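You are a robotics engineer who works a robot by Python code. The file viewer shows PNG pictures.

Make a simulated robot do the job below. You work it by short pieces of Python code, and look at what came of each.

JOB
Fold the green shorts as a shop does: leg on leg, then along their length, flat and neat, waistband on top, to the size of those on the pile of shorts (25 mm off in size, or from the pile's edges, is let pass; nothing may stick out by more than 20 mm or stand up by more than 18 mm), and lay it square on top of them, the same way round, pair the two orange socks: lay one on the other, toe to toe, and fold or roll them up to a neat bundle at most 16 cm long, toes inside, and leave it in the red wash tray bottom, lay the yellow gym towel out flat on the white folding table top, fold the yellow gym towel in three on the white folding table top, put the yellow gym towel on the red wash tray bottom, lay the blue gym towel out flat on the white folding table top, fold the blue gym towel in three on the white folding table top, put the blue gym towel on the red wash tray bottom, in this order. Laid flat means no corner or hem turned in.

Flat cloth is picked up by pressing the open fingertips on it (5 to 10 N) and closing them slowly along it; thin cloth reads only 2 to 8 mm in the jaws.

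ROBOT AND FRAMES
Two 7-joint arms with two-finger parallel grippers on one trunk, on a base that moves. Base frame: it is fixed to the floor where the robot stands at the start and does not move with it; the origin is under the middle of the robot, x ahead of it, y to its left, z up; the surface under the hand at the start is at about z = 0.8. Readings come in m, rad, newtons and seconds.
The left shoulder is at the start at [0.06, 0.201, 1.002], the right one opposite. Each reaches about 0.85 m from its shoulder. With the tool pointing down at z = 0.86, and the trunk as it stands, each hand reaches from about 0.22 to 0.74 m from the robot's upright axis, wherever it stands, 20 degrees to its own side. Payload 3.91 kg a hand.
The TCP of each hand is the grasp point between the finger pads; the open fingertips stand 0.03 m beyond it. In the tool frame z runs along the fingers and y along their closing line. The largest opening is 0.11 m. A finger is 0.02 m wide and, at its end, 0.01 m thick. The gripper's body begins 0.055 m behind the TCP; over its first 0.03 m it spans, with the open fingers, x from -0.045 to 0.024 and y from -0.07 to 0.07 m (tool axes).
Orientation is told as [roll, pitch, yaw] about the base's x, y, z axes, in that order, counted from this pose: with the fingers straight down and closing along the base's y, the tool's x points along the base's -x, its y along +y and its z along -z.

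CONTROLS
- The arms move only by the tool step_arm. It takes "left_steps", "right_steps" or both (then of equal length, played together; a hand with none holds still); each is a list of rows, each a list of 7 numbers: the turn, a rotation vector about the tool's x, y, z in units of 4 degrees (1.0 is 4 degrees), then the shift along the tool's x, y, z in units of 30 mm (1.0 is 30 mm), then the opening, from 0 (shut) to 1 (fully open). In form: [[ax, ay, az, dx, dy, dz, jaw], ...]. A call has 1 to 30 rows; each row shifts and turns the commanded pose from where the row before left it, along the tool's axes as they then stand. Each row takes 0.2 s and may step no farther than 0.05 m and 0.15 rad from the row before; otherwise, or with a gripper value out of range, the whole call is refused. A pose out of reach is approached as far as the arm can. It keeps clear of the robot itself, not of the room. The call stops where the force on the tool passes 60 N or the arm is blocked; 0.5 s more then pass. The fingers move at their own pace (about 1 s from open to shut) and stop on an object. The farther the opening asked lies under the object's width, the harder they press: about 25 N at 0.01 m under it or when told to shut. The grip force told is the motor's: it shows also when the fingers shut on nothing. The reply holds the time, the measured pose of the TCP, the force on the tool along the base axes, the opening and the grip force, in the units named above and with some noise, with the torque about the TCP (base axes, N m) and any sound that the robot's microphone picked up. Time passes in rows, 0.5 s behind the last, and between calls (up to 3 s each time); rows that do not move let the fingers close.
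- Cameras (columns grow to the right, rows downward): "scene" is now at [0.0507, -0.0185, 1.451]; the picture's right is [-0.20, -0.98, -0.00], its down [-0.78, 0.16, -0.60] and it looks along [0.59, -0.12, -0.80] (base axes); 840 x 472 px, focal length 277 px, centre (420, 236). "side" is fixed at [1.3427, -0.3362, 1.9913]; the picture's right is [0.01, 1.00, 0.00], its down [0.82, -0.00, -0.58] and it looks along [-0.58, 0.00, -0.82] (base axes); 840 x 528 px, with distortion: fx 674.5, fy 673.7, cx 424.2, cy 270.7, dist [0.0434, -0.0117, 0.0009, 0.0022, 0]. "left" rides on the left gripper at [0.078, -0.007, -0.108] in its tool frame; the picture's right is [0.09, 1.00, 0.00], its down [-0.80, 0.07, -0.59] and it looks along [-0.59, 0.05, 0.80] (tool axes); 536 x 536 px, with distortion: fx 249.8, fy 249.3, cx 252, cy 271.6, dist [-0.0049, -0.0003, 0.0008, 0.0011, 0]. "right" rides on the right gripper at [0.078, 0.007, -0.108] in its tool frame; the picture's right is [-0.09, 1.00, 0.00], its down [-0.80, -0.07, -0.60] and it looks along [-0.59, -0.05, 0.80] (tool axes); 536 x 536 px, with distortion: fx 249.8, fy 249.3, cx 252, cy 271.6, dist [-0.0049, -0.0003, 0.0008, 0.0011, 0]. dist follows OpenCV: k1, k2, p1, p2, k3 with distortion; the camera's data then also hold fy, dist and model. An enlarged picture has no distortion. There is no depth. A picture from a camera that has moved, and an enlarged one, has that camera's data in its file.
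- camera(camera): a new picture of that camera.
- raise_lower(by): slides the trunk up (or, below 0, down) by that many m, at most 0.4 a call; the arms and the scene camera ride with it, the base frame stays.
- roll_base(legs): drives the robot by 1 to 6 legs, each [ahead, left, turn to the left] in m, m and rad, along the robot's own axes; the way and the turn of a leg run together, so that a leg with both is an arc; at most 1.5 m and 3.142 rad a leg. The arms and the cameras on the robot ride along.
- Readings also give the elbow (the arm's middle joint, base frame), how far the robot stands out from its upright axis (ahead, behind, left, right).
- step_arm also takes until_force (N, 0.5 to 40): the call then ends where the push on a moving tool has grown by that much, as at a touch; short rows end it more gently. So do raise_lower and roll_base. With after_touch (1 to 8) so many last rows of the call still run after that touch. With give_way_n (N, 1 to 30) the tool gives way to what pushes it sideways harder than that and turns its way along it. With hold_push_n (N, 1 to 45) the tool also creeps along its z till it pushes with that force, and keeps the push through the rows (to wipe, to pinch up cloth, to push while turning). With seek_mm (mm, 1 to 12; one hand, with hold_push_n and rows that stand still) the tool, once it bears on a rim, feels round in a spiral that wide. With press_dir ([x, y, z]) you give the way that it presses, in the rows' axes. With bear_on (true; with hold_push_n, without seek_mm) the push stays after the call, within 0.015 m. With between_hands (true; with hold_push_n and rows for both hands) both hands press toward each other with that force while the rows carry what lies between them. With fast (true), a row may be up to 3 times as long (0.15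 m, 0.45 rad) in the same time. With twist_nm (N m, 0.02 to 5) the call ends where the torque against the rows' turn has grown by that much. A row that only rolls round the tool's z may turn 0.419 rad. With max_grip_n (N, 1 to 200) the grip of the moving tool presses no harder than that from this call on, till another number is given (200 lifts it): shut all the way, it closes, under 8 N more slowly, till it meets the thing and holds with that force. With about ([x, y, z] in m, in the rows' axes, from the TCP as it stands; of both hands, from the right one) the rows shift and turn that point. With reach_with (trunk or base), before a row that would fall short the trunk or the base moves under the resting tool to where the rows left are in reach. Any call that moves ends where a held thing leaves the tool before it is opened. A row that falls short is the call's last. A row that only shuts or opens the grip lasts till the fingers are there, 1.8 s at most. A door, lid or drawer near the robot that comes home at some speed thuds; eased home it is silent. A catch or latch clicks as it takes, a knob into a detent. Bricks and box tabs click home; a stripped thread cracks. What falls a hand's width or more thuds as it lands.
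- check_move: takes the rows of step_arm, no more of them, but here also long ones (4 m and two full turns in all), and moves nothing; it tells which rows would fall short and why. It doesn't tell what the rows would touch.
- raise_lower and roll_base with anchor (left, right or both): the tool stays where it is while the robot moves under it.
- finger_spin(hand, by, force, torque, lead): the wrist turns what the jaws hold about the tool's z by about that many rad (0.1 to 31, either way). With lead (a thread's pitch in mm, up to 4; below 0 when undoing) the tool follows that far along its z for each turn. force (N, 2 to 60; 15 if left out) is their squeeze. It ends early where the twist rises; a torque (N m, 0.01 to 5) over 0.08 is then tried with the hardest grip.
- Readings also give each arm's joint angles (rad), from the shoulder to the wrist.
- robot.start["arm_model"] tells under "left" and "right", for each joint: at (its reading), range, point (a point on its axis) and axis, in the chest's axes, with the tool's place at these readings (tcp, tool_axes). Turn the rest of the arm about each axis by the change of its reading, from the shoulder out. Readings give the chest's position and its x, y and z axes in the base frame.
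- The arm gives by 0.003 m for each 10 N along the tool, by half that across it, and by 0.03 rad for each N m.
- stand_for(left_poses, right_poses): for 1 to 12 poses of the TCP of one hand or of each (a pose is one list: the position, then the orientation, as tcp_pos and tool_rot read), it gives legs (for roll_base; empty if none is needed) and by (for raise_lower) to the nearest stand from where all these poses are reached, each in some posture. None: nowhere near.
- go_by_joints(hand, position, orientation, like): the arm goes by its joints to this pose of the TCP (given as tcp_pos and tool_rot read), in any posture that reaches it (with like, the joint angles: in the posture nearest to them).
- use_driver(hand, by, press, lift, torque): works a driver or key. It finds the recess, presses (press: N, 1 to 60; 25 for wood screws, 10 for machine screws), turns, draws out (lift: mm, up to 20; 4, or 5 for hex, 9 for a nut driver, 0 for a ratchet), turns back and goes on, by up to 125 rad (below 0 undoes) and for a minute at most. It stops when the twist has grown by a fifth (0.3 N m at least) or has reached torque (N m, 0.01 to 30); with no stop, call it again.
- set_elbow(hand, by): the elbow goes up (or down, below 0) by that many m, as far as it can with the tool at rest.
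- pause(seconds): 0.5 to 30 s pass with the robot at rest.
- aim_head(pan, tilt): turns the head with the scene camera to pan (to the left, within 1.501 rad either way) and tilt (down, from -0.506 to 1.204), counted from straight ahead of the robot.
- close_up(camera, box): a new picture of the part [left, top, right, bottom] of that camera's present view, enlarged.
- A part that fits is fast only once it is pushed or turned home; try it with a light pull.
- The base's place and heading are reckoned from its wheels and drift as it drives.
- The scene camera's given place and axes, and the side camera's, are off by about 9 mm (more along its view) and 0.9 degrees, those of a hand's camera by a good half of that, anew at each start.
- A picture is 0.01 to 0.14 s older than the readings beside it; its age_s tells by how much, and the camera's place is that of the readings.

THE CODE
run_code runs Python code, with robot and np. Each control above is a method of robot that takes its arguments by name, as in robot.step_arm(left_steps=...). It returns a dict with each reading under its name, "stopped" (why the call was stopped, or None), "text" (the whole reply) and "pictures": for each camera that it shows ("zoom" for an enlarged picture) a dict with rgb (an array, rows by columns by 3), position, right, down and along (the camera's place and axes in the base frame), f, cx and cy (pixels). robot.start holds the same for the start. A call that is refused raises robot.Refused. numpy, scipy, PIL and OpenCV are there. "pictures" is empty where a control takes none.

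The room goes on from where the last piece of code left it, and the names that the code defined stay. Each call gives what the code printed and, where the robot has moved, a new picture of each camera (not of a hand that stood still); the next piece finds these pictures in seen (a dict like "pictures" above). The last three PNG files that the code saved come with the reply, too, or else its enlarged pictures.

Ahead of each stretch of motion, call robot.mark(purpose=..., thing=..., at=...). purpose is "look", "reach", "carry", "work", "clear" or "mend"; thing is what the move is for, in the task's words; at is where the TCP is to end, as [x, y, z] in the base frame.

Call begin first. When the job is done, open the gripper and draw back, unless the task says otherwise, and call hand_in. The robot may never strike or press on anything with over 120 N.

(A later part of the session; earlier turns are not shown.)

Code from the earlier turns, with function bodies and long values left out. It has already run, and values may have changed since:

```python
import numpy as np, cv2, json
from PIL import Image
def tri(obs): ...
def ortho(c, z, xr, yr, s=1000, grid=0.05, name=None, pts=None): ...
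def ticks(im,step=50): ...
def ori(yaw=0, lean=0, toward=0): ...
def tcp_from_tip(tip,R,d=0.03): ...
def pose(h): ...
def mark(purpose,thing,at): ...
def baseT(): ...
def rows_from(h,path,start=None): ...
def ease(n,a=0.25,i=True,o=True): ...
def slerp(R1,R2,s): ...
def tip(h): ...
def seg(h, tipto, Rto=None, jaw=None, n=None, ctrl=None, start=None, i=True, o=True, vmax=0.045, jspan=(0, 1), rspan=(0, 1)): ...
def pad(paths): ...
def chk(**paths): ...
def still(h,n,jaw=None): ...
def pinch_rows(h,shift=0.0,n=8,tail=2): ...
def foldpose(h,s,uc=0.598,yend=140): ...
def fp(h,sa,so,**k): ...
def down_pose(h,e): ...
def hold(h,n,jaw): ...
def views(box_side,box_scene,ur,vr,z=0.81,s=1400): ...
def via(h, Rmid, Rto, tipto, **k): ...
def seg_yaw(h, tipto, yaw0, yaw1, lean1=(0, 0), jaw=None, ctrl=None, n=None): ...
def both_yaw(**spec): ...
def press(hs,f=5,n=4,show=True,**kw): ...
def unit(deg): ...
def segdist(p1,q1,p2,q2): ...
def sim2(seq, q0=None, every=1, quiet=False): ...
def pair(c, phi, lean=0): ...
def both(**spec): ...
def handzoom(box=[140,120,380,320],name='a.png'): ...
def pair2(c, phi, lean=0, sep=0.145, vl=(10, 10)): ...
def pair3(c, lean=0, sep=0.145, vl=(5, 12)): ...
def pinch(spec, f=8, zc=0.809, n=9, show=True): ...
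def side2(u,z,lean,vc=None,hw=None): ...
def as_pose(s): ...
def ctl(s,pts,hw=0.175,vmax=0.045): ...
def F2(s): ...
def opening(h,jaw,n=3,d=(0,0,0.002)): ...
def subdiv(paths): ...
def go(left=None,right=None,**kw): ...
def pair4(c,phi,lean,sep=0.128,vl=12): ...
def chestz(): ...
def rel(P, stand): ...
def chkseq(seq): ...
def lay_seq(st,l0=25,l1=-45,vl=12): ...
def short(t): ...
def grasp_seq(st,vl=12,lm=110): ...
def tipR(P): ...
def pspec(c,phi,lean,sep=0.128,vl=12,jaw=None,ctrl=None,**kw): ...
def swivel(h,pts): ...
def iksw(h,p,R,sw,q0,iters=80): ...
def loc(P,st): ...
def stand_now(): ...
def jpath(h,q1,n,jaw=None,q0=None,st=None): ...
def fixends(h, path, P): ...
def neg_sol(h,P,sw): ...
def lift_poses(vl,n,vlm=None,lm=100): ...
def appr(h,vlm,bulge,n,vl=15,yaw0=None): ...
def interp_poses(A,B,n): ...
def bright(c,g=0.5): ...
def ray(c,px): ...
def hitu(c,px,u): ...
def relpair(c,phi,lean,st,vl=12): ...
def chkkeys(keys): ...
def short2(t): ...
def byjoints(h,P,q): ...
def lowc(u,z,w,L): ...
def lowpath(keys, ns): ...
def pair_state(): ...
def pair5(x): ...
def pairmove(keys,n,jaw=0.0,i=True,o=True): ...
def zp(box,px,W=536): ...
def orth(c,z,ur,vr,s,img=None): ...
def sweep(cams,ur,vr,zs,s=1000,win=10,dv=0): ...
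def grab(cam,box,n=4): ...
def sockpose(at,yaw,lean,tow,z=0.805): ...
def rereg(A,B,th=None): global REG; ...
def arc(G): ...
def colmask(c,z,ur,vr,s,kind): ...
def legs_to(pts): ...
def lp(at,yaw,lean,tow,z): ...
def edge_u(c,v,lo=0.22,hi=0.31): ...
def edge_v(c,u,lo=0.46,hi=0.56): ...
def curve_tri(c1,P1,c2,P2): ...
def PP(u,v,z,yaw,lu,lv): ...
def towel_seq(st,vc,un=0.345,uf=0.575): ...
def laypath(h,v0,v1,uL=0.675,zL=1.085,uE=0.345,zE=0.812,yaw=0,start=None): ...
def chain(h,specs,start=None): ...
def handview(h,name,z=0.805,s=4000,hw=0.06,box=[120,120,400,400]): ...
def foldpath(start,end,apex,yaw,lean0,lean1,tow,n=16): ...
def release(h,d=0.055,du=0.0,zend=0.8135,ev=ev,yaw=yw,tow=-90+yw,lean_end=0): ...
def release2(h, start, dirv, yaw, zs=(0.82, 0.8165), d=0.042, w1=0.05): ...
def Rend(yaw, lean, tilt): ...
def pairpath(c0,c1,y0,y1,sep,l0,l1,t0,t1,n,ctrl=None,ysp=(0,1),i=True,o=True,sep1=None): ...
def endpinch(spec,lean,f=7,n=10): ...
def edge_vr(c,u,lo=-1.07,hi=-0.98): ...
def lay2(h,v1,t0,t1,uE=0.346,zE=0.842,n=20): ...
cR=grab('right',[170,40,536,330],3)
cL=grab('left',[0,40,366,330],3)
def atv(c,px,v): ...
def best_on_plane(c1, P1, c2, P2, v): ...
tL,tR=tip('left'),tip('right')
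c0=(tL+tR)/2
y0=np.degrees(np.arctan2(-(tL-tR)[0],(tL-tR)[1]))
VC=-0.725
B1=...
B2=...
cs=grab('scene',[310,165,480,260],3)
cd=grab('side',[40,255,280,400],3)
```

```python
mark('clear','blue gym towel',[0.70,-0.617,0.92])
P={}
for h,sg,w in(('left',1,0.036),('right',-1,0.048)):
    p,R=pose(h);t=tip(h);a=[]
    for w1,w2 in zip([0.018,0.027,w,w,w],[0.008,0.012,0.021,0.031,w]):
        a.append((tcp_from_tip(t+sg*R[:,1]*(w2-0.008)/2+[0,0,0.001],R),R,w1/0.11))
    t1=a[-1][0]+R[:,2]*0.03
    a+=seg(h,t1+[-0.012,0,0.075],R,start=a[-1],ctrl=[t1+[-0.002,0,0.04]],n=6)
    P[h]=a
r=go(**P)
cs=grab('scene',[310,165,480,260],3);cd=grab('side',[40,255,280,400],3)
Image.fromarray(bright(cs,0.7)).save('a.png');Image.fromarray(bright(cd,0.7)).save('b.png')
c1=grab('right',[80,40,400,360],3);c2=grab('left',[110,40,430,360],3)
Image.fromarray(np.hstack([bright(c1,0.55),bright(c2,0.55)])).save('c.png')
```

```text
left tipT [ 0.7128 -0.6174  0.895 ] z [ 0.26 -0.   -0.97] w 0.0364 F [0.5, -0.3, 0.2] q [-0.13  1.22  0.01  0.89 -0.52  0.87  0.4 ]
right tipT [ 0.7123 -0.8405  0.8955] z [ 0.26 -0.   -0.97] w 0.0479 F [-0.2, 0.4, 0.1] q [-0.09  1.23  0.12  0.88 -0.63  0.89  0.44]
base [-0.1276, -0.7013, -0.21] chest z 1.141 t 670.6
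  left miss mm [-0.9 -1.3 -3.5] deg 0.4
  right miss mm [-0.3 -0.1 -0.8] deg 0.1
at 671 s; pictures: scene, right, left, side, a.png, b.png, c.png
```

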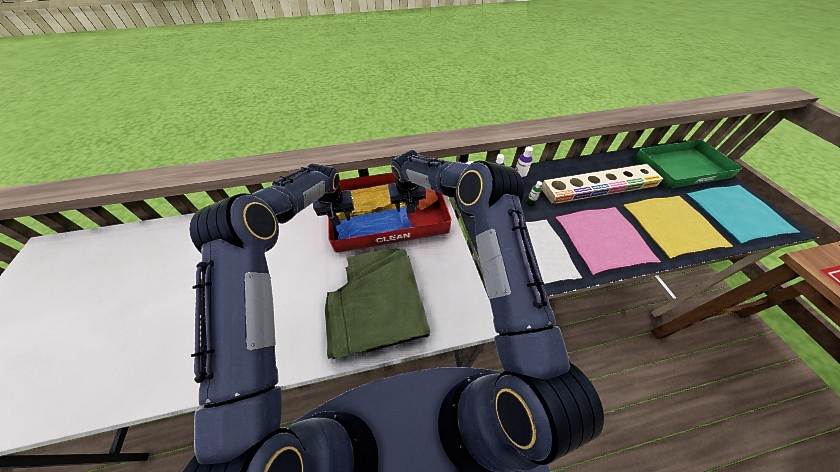

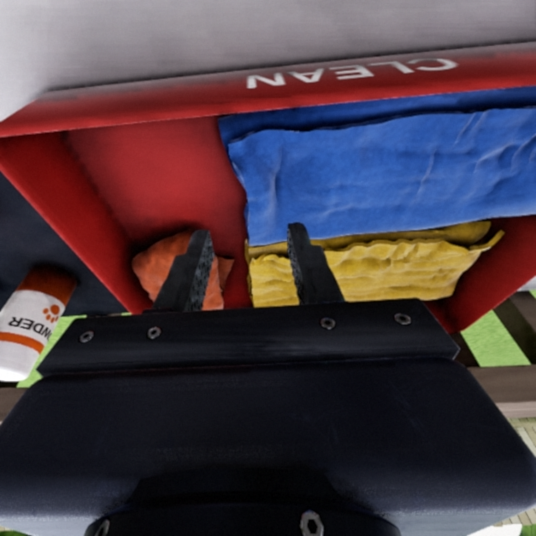

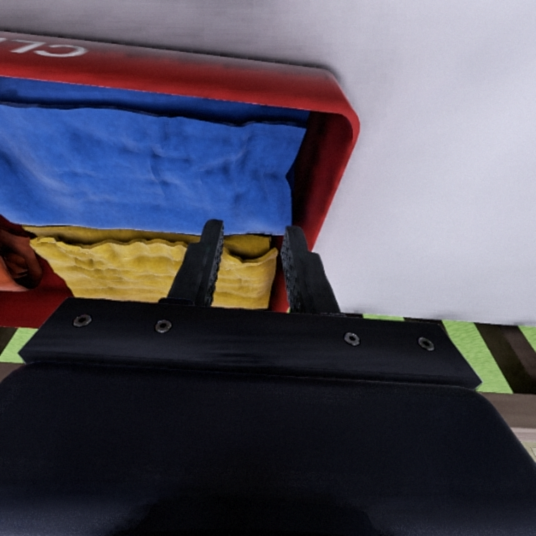

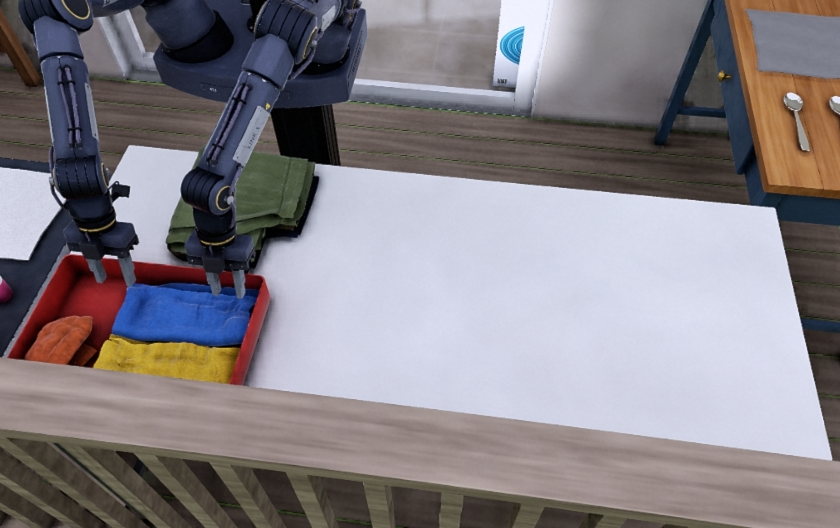

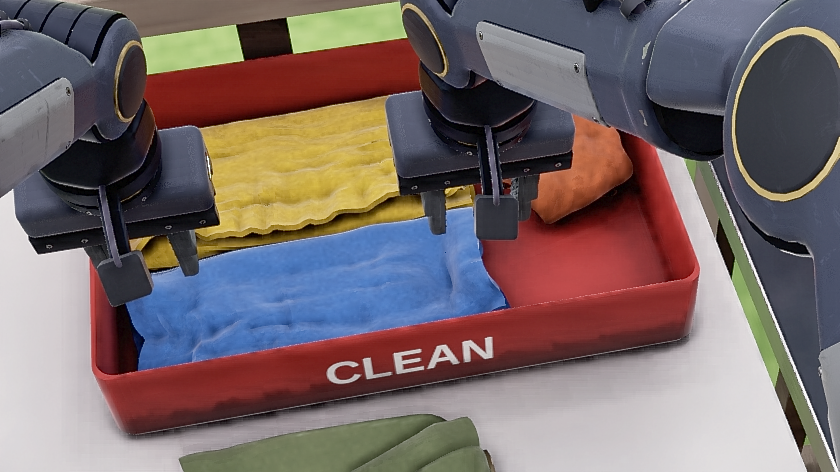

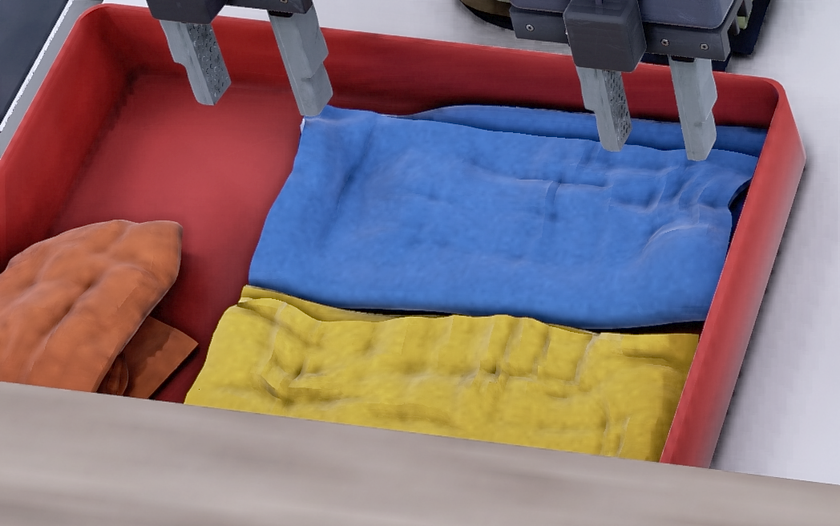

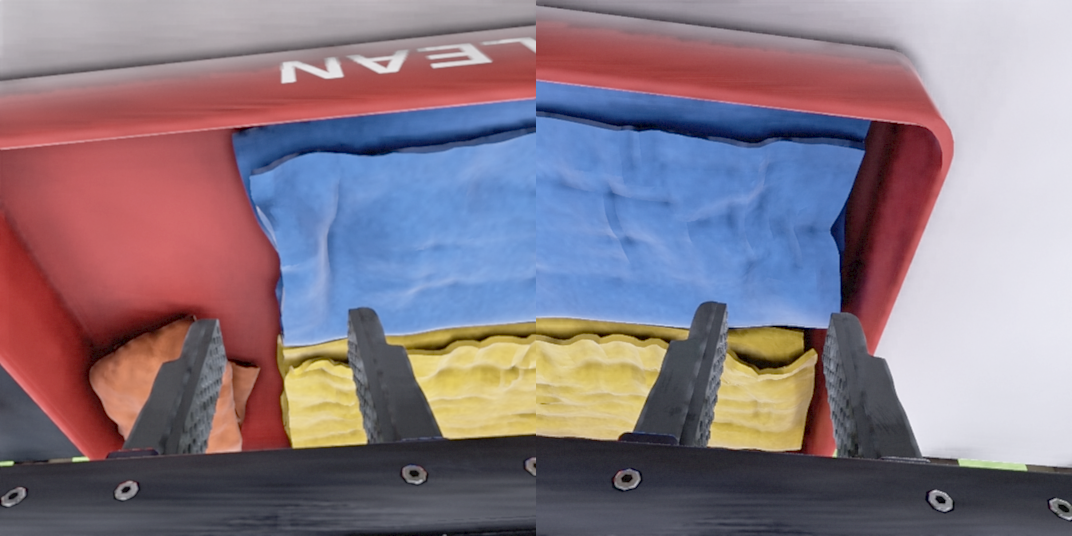

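```python
ca=grab('side',[95,275,175,345],4);cb=grab('side',[195,280,275,350],4)
Image.fromarray(np.hstack([bright(ca,0.6)[:,100:740],bright(cb,0.6)[:,100:740]])).save('a.png')
c1=grab('right',[200,100,340,260],4);c2=grab('left',[200,95,340,255],4)
Image.fromarray(np.hstack([ticks(bright(c1,0.5)),ticks(bright(c2,0.5))])).save('b.png')
cs=grab('scene',[325,195,425,250],4)
cd=grab('side',[95,270,275,385],4)
Z,S,U,V=sweep([cs,cd],(0.68,0.80),(-0.87,-0.58),np.arange(0.80,0.86,0.001),s=1000,win=6)
print(np.round(Z[::12,::20]*1000).astype(int));print(np.round(S[::12,::20],1))
Image.fromarray(ticks(bright(cs,0.6))).save('c.png')
```

```text
[[818 855 855 844 832 856 855 852 831 830 822 838 847 819 820]
 [841 822 820 822 832 832 831 830 831 831 823 823 811 829 819]
 [841 822 803 823 802 856 804 829 801 800 807 832 811 831 803]
 [800 856 822 834 840 836 843 802 828 828 815 817 848 838 803]
 [822 819 817 822 830 835 830 820 829 831 803 825 851 843 833]
 [817 841 810 858 829 855 830 803 829 831 823 821 828 842 836]
 [839 848 834 800 856 831 833 804 851 834 831 829 829 841 839]
 [842 820 834 837 835 833 848 856 830 833 837 827 829 843 843]
 [843 834 831 830 806 833 831 830 829 832 832 815 830 846 829]
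 [831 832 832 835 831 832 811 812 828 832 824 832 838 856 826]]
[[0.2 0.5 0.5 0.6 0.8 0.7 0.6 0.7 0.7 0.8 0.7 0.5 0.3 0.5 0.3]
 [0.4 0.4 0.2 0.5 0.6 0.6 0.5 0.6 0.4 0.4 0.5 0.5 0.1 0.5 0.2]
 [0.3 0.5 0.4 0.3 0.4 0.3 0.5 0.4 0.5 0.4 0.4 0.4 0.2 0.5 0.3]
 [0.2 0.4 0.2 0.3 0.2 0.3 0.5 0.2 0.4 0.4 0.4 0.3 0.4 0.6 0.2]
 [0.4 0.3 0.3 0.5 0.2 0.5 0.5 0.4 0.4 0.4 0.3 0.3 0.5 0.7 0.1]
 [0.7 0.3 0.3 0.4 0.4 0.4 0.3 0.4 0.3 0.3 0.4 0.4 0.3 0.6 0.3]
 [0.6 0.4 0.3 0.3 0.3 0.3 0.5 0.4 0.3 0.3 0.3 0.6 0.5 0.7 0.5]
 [0.4 0.3 0.3 0.3 0.2 0.3 0.5 0.4 0.4 0.4 0.3 0.4 0.6 0.7 0.6]
 [0.4 0.4 0.4 0.5 0.4 0.4 0.4 0.4 0.5 0.4 0.3 0.3 0.4 0.7 0.5]
 [0.3 0.4 0.5 0.3 0.4 0.5 0.4 0.5 0.5 0.3 0.3 0.4 0.5 0.6 0.4]]
at 671 s; pictures: a.png, b.png, c.png
```

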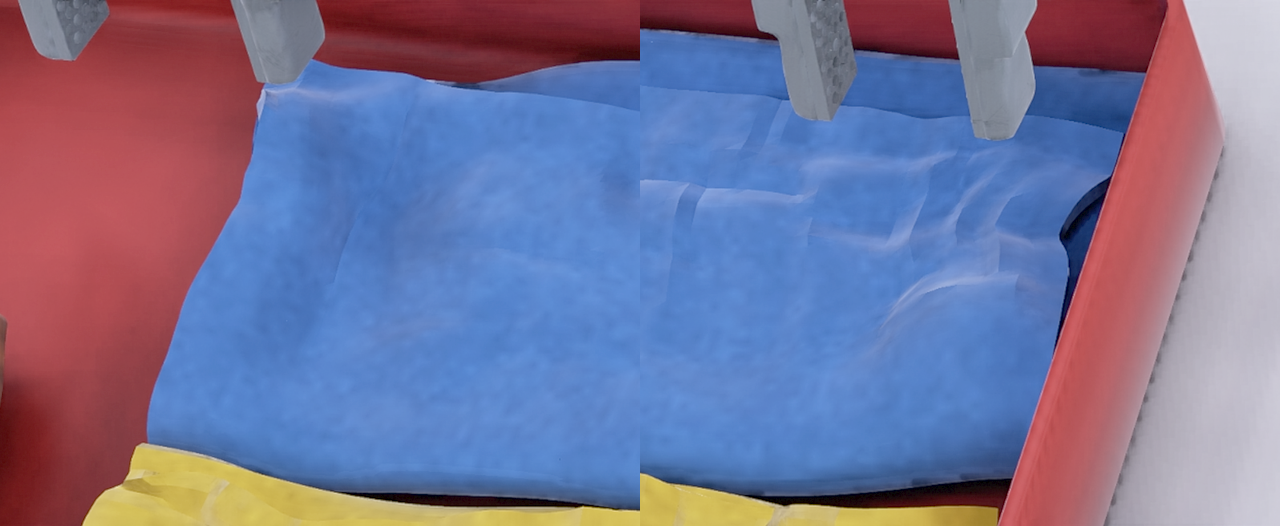

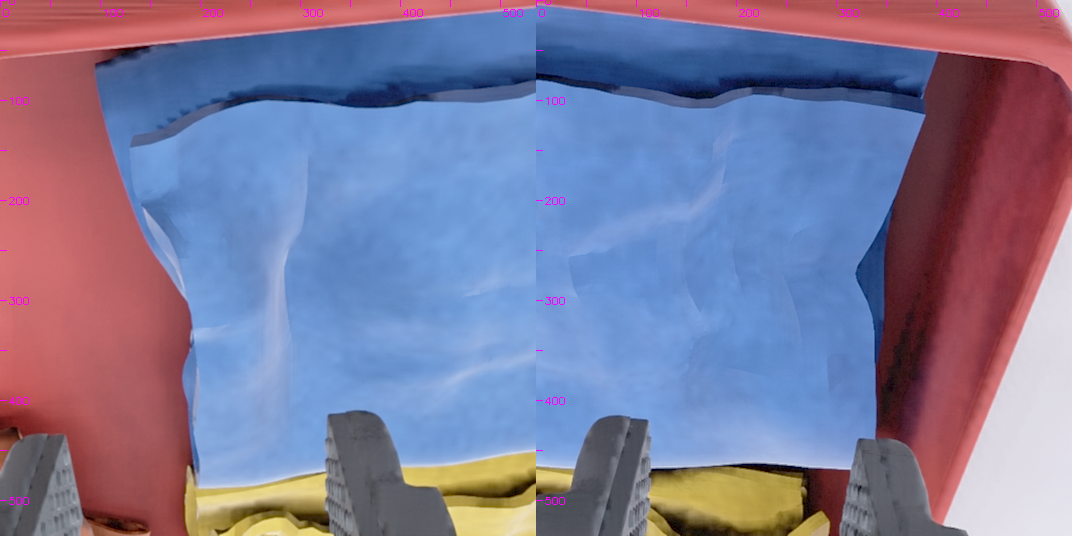

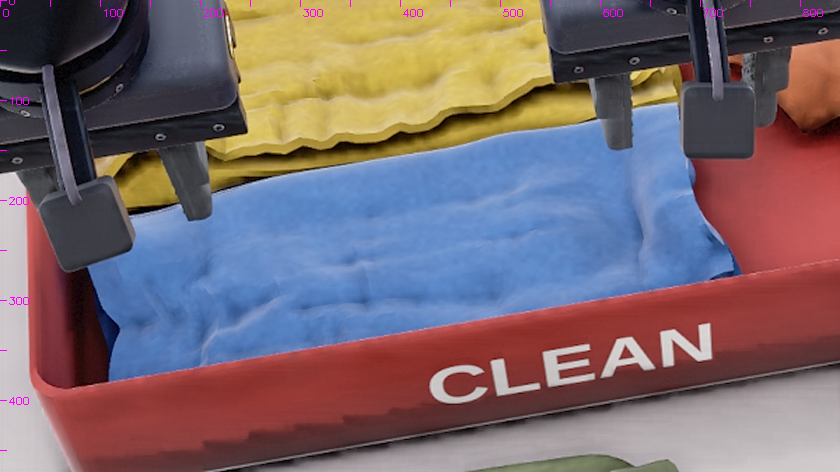

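```python
R1=Rend(0,10,0)
a=chain('right',[dict(tipto=[0.714,-0.832,0.8365],Rto=R1,ctrl=[[0.712,-0.825,0.86]],o=False,vmax=0.025),
 dict(tipto=[0.714,-0.895,0.8285],Rto=R1,ctrl=[[0.714,-0.85,0.831]],i=False,o=False,vmax=0.014),
 dict(tipto=[0.705,-0.895,0.895],Rto=R1,ctrl=[[0.712,-0.903,0.84]],i=False,vmax=0.03)])
chk(right=a)
mark('work','smooth the end of the blue gym towel',[0.709,-0.895,0.858])
r=go(right=a)
cd=grab('side',[95,270,275,385],4);Image.fromarray(bright(cd,0.6)).save('a.png')
c1=grab('right',[240,80,460,300],4);Image.fromarray(bright(c1,0.5)).save('b.png')
cs=grab('scene',[325,195,425,250],4)
Z,S,U,V=sweep([cs,cd],(0.68,0.80),(-0.87,-0.58),np.arange(0.80,0.86,0.001),s=1000,win=6)
print(np.round(Z[::12,::20]*1000).astype(int))
Image.fromarray(ticks(bright(cs,0.6))).save('c.png')
```

```text
13 rows: every row is in reach
left tipT [ 0.7123 -0.6171  0.8954] z [ 0.26 -0.   -0.97] w 0.0364 F [0.6, -0.1, 0.4] q [-0.13  1.22  0.01  0.89 -0.52  0.87  0.4 ]
right tipT [ 0.7057 -0.8949  0.8948] z [ 0.18  0.   -0.98] w 0.0479 F [0.0, 0.4, 0.4] q [ 0.    1.21  0.13  0.83 -0.57  0.99  0.29]
base [-0.1276, -0.7013, -0.21] chest z 1.141 t 673.8
  right miss mm [ 0.7  0.  -0.2] deg 0.2
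[[818 855 855 844 832 856 855 852 831 830 822 838 835 836 833]
 [841 822 820 822 832 832 831 829 831 831 823 823 834 830 833]
 [841 822 803 823 802 804 804 829 801 800 808 808 854 835 846]
 [800 856 822 834 829 829 857 845 828 828 859 817 822 838 827]
 [822 819 817 821 829 835 830 820 829 831 802 833 827 838 852]
 [817 841 810 859 829 855 830 803 828 852 813 812 830 835 833]
 [839 848 834 800 856 831 833 804 849 832 820 827 831 833 834]
 [842 820 834 837 835 848 848 856 829 832 827 826 805 822 835]
 [843 834 831 830 806 833 831 829 828 832 832 816 830 837 836]
 [831 832 832 835 831 832 811 812 829 831 842 814 834 838 838]]
at 674 s; pictures: scene, right, side, a.png, b.png, c.png
```

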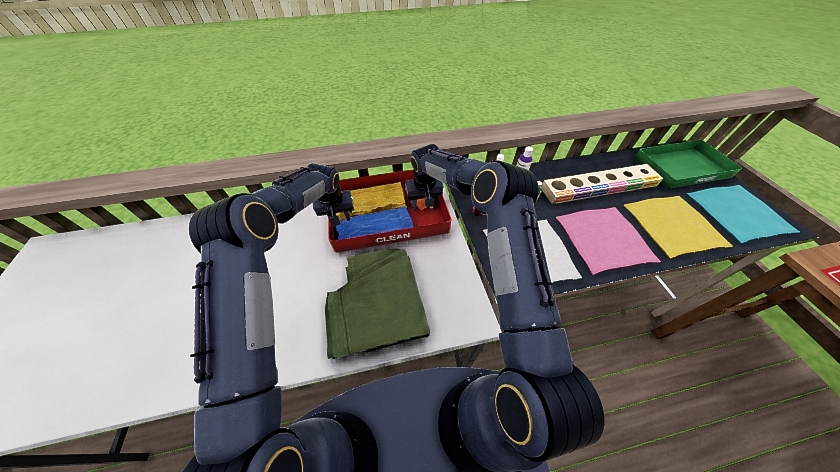

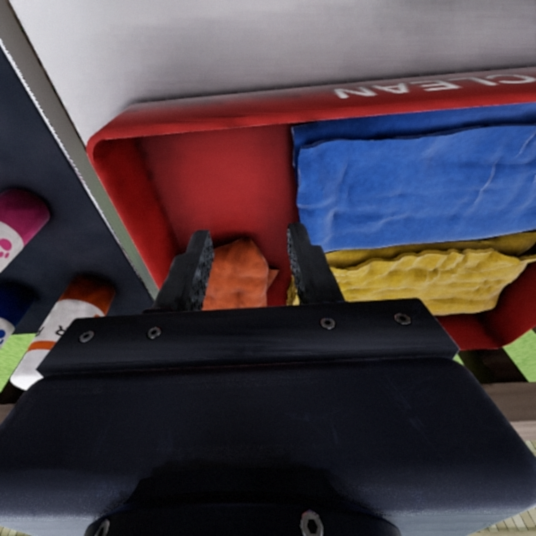

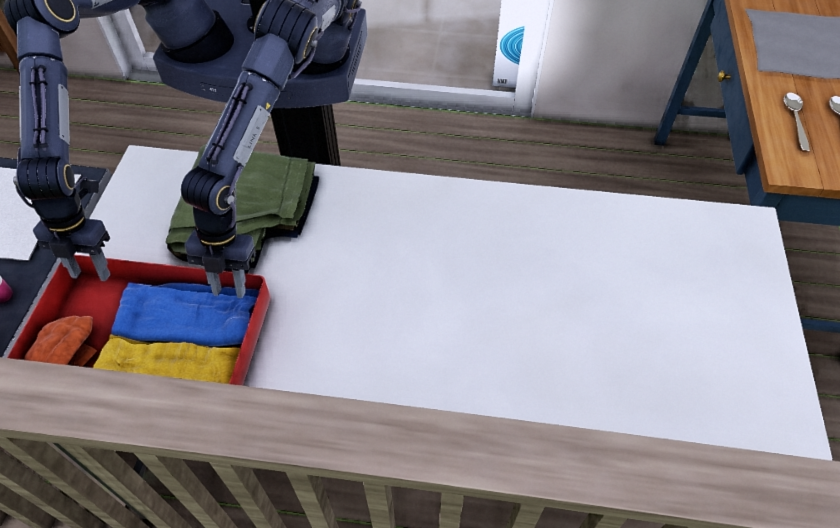

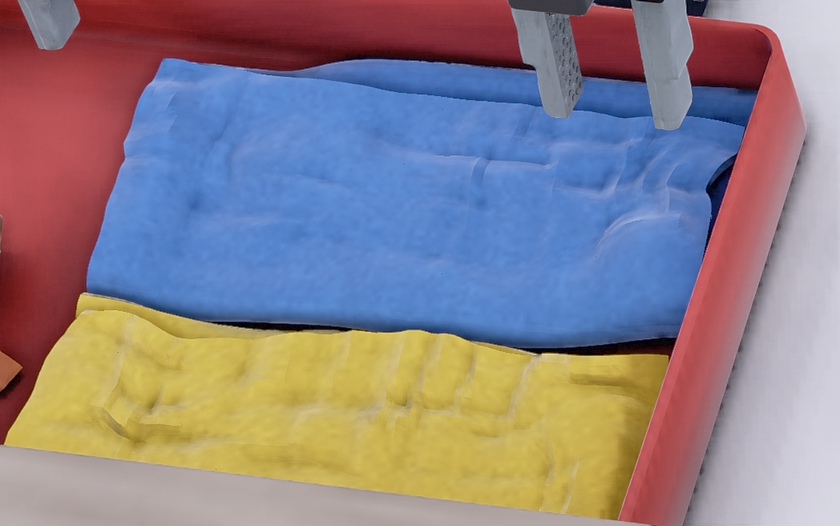

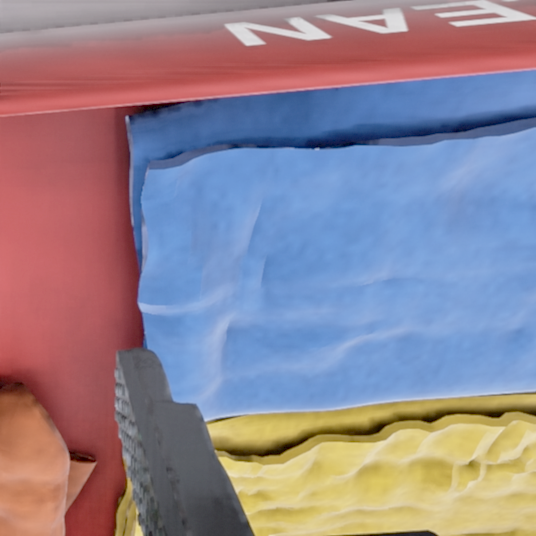

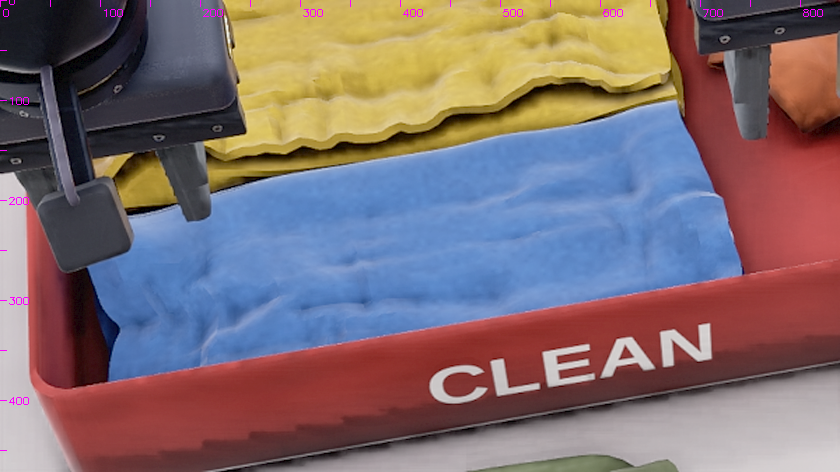

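```python
bu,bv,bh=baseT()
A=both(left=dict(tipto=[0.50,-0.44,1.04],Rto=ori(0,15,0),jaw=1.0,ctrl=[[0.69,-0.60,1.02]],jspan=(0.3,1)),right=dict(tipto=[0.50,-0.99,1.04],Rto=ori(0,15,0),jaw=1.0,ctrl=[[0.685,-0.895,1.02]],jspan=(0.3,1)))
chk(**A)
mark('clear','red wash tray',A['left'][-1][0])
r=go(**A)
cs=grab('scene',[300,160,480,262],4);cp=grab('scene',[280,240,490,365],4);cd=grab('side',[0,130,340,400],4)
Image.fromarray(bright(cs,0.7)).save('a.png');Image.fromarray(bright(cp,0.7)).save('b.png');Image.fromarray(bright(cd,0.7)).save('c.png')
```

```text
13 rows: every row is in reach
left tipT [ 0.4992 -0.4396  1.0393] z [ 0.26 -0.   -0.96] w 0.108 F [0.6, -0.3, 0.2] q [ 0.13  0.32  0.03  1.83 -0.48  0.73  0.17]
right tipT [ 0.499  -0.9899  1.0397] z [ 0.26 -0.   -0.97] w 0.1084 F [-0.1, 0.2, 0.5] q [ 0.15  0.34  0.14  1.84 -0.56  0.76  0.3 ]
base [-0.1276, -0.7013, -0.21] chest z 1.1398 t 676.9
  left miss mm [-1.   0.5 -0.8] deg 0.4
  right miss mm [-0.9  0.2 -0.3] deg 0.3
at 677 s; pictures: scene, right, left, side, a.png, b.png, c.png
```

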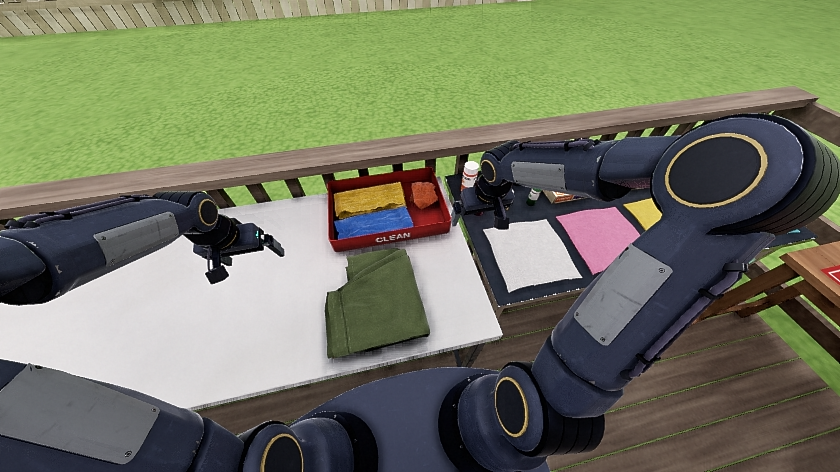

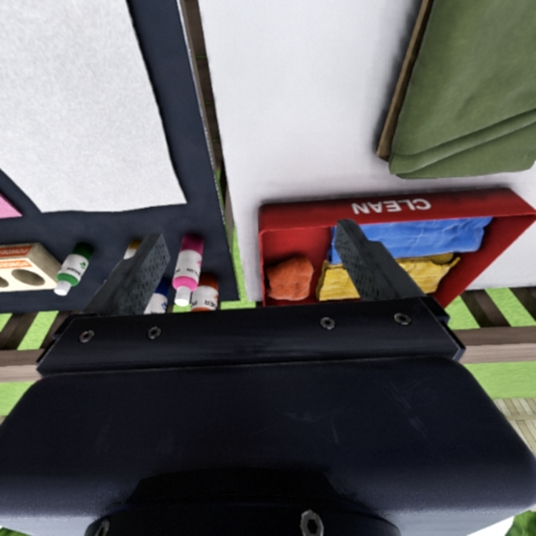

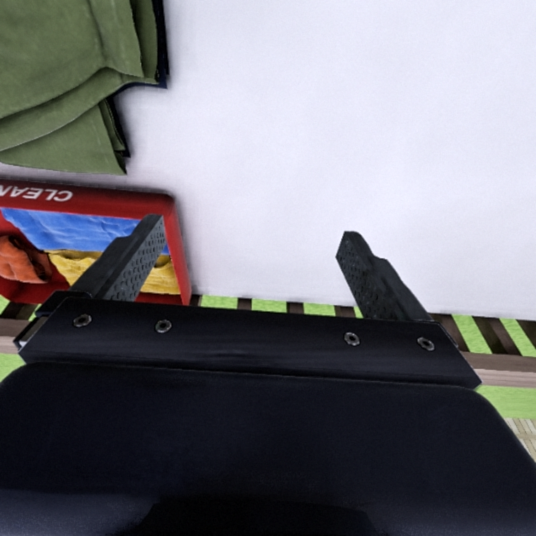

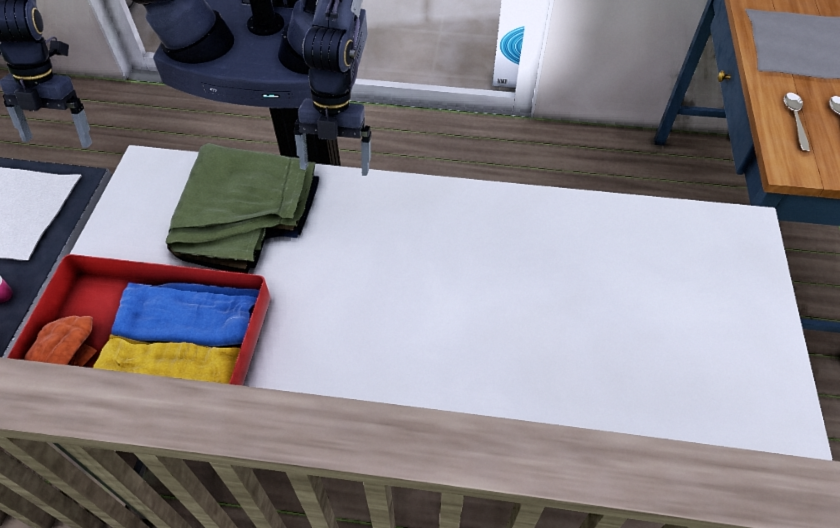

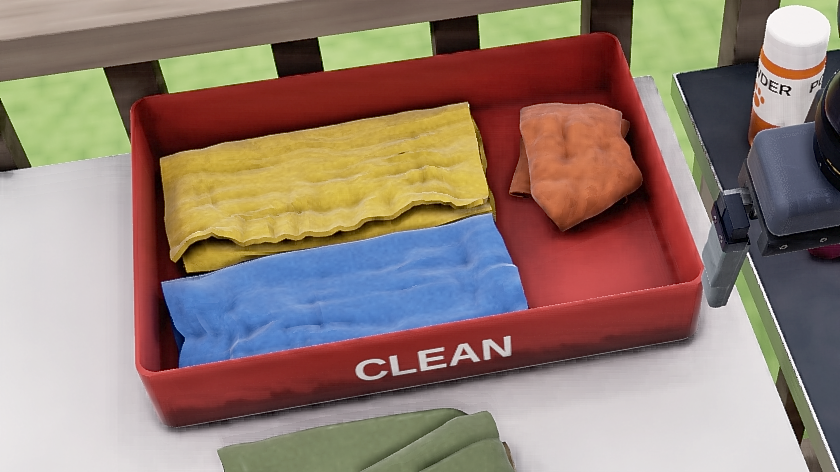

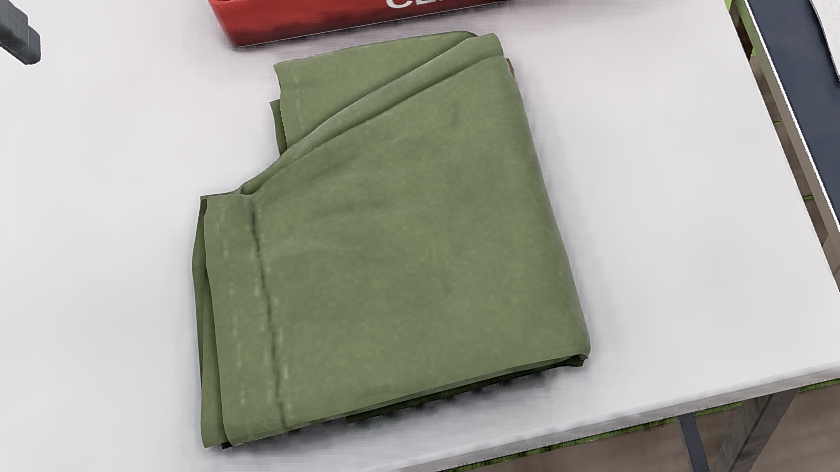

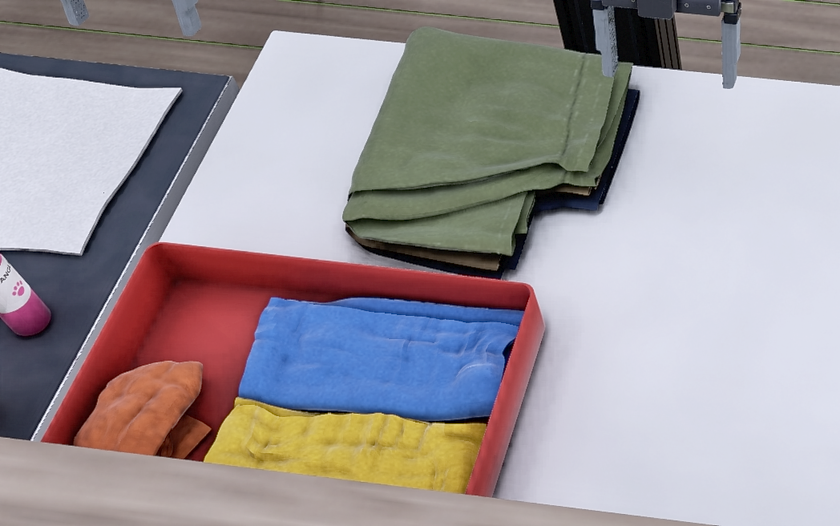

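Request:
hand_in()

```text
Handed in.
```

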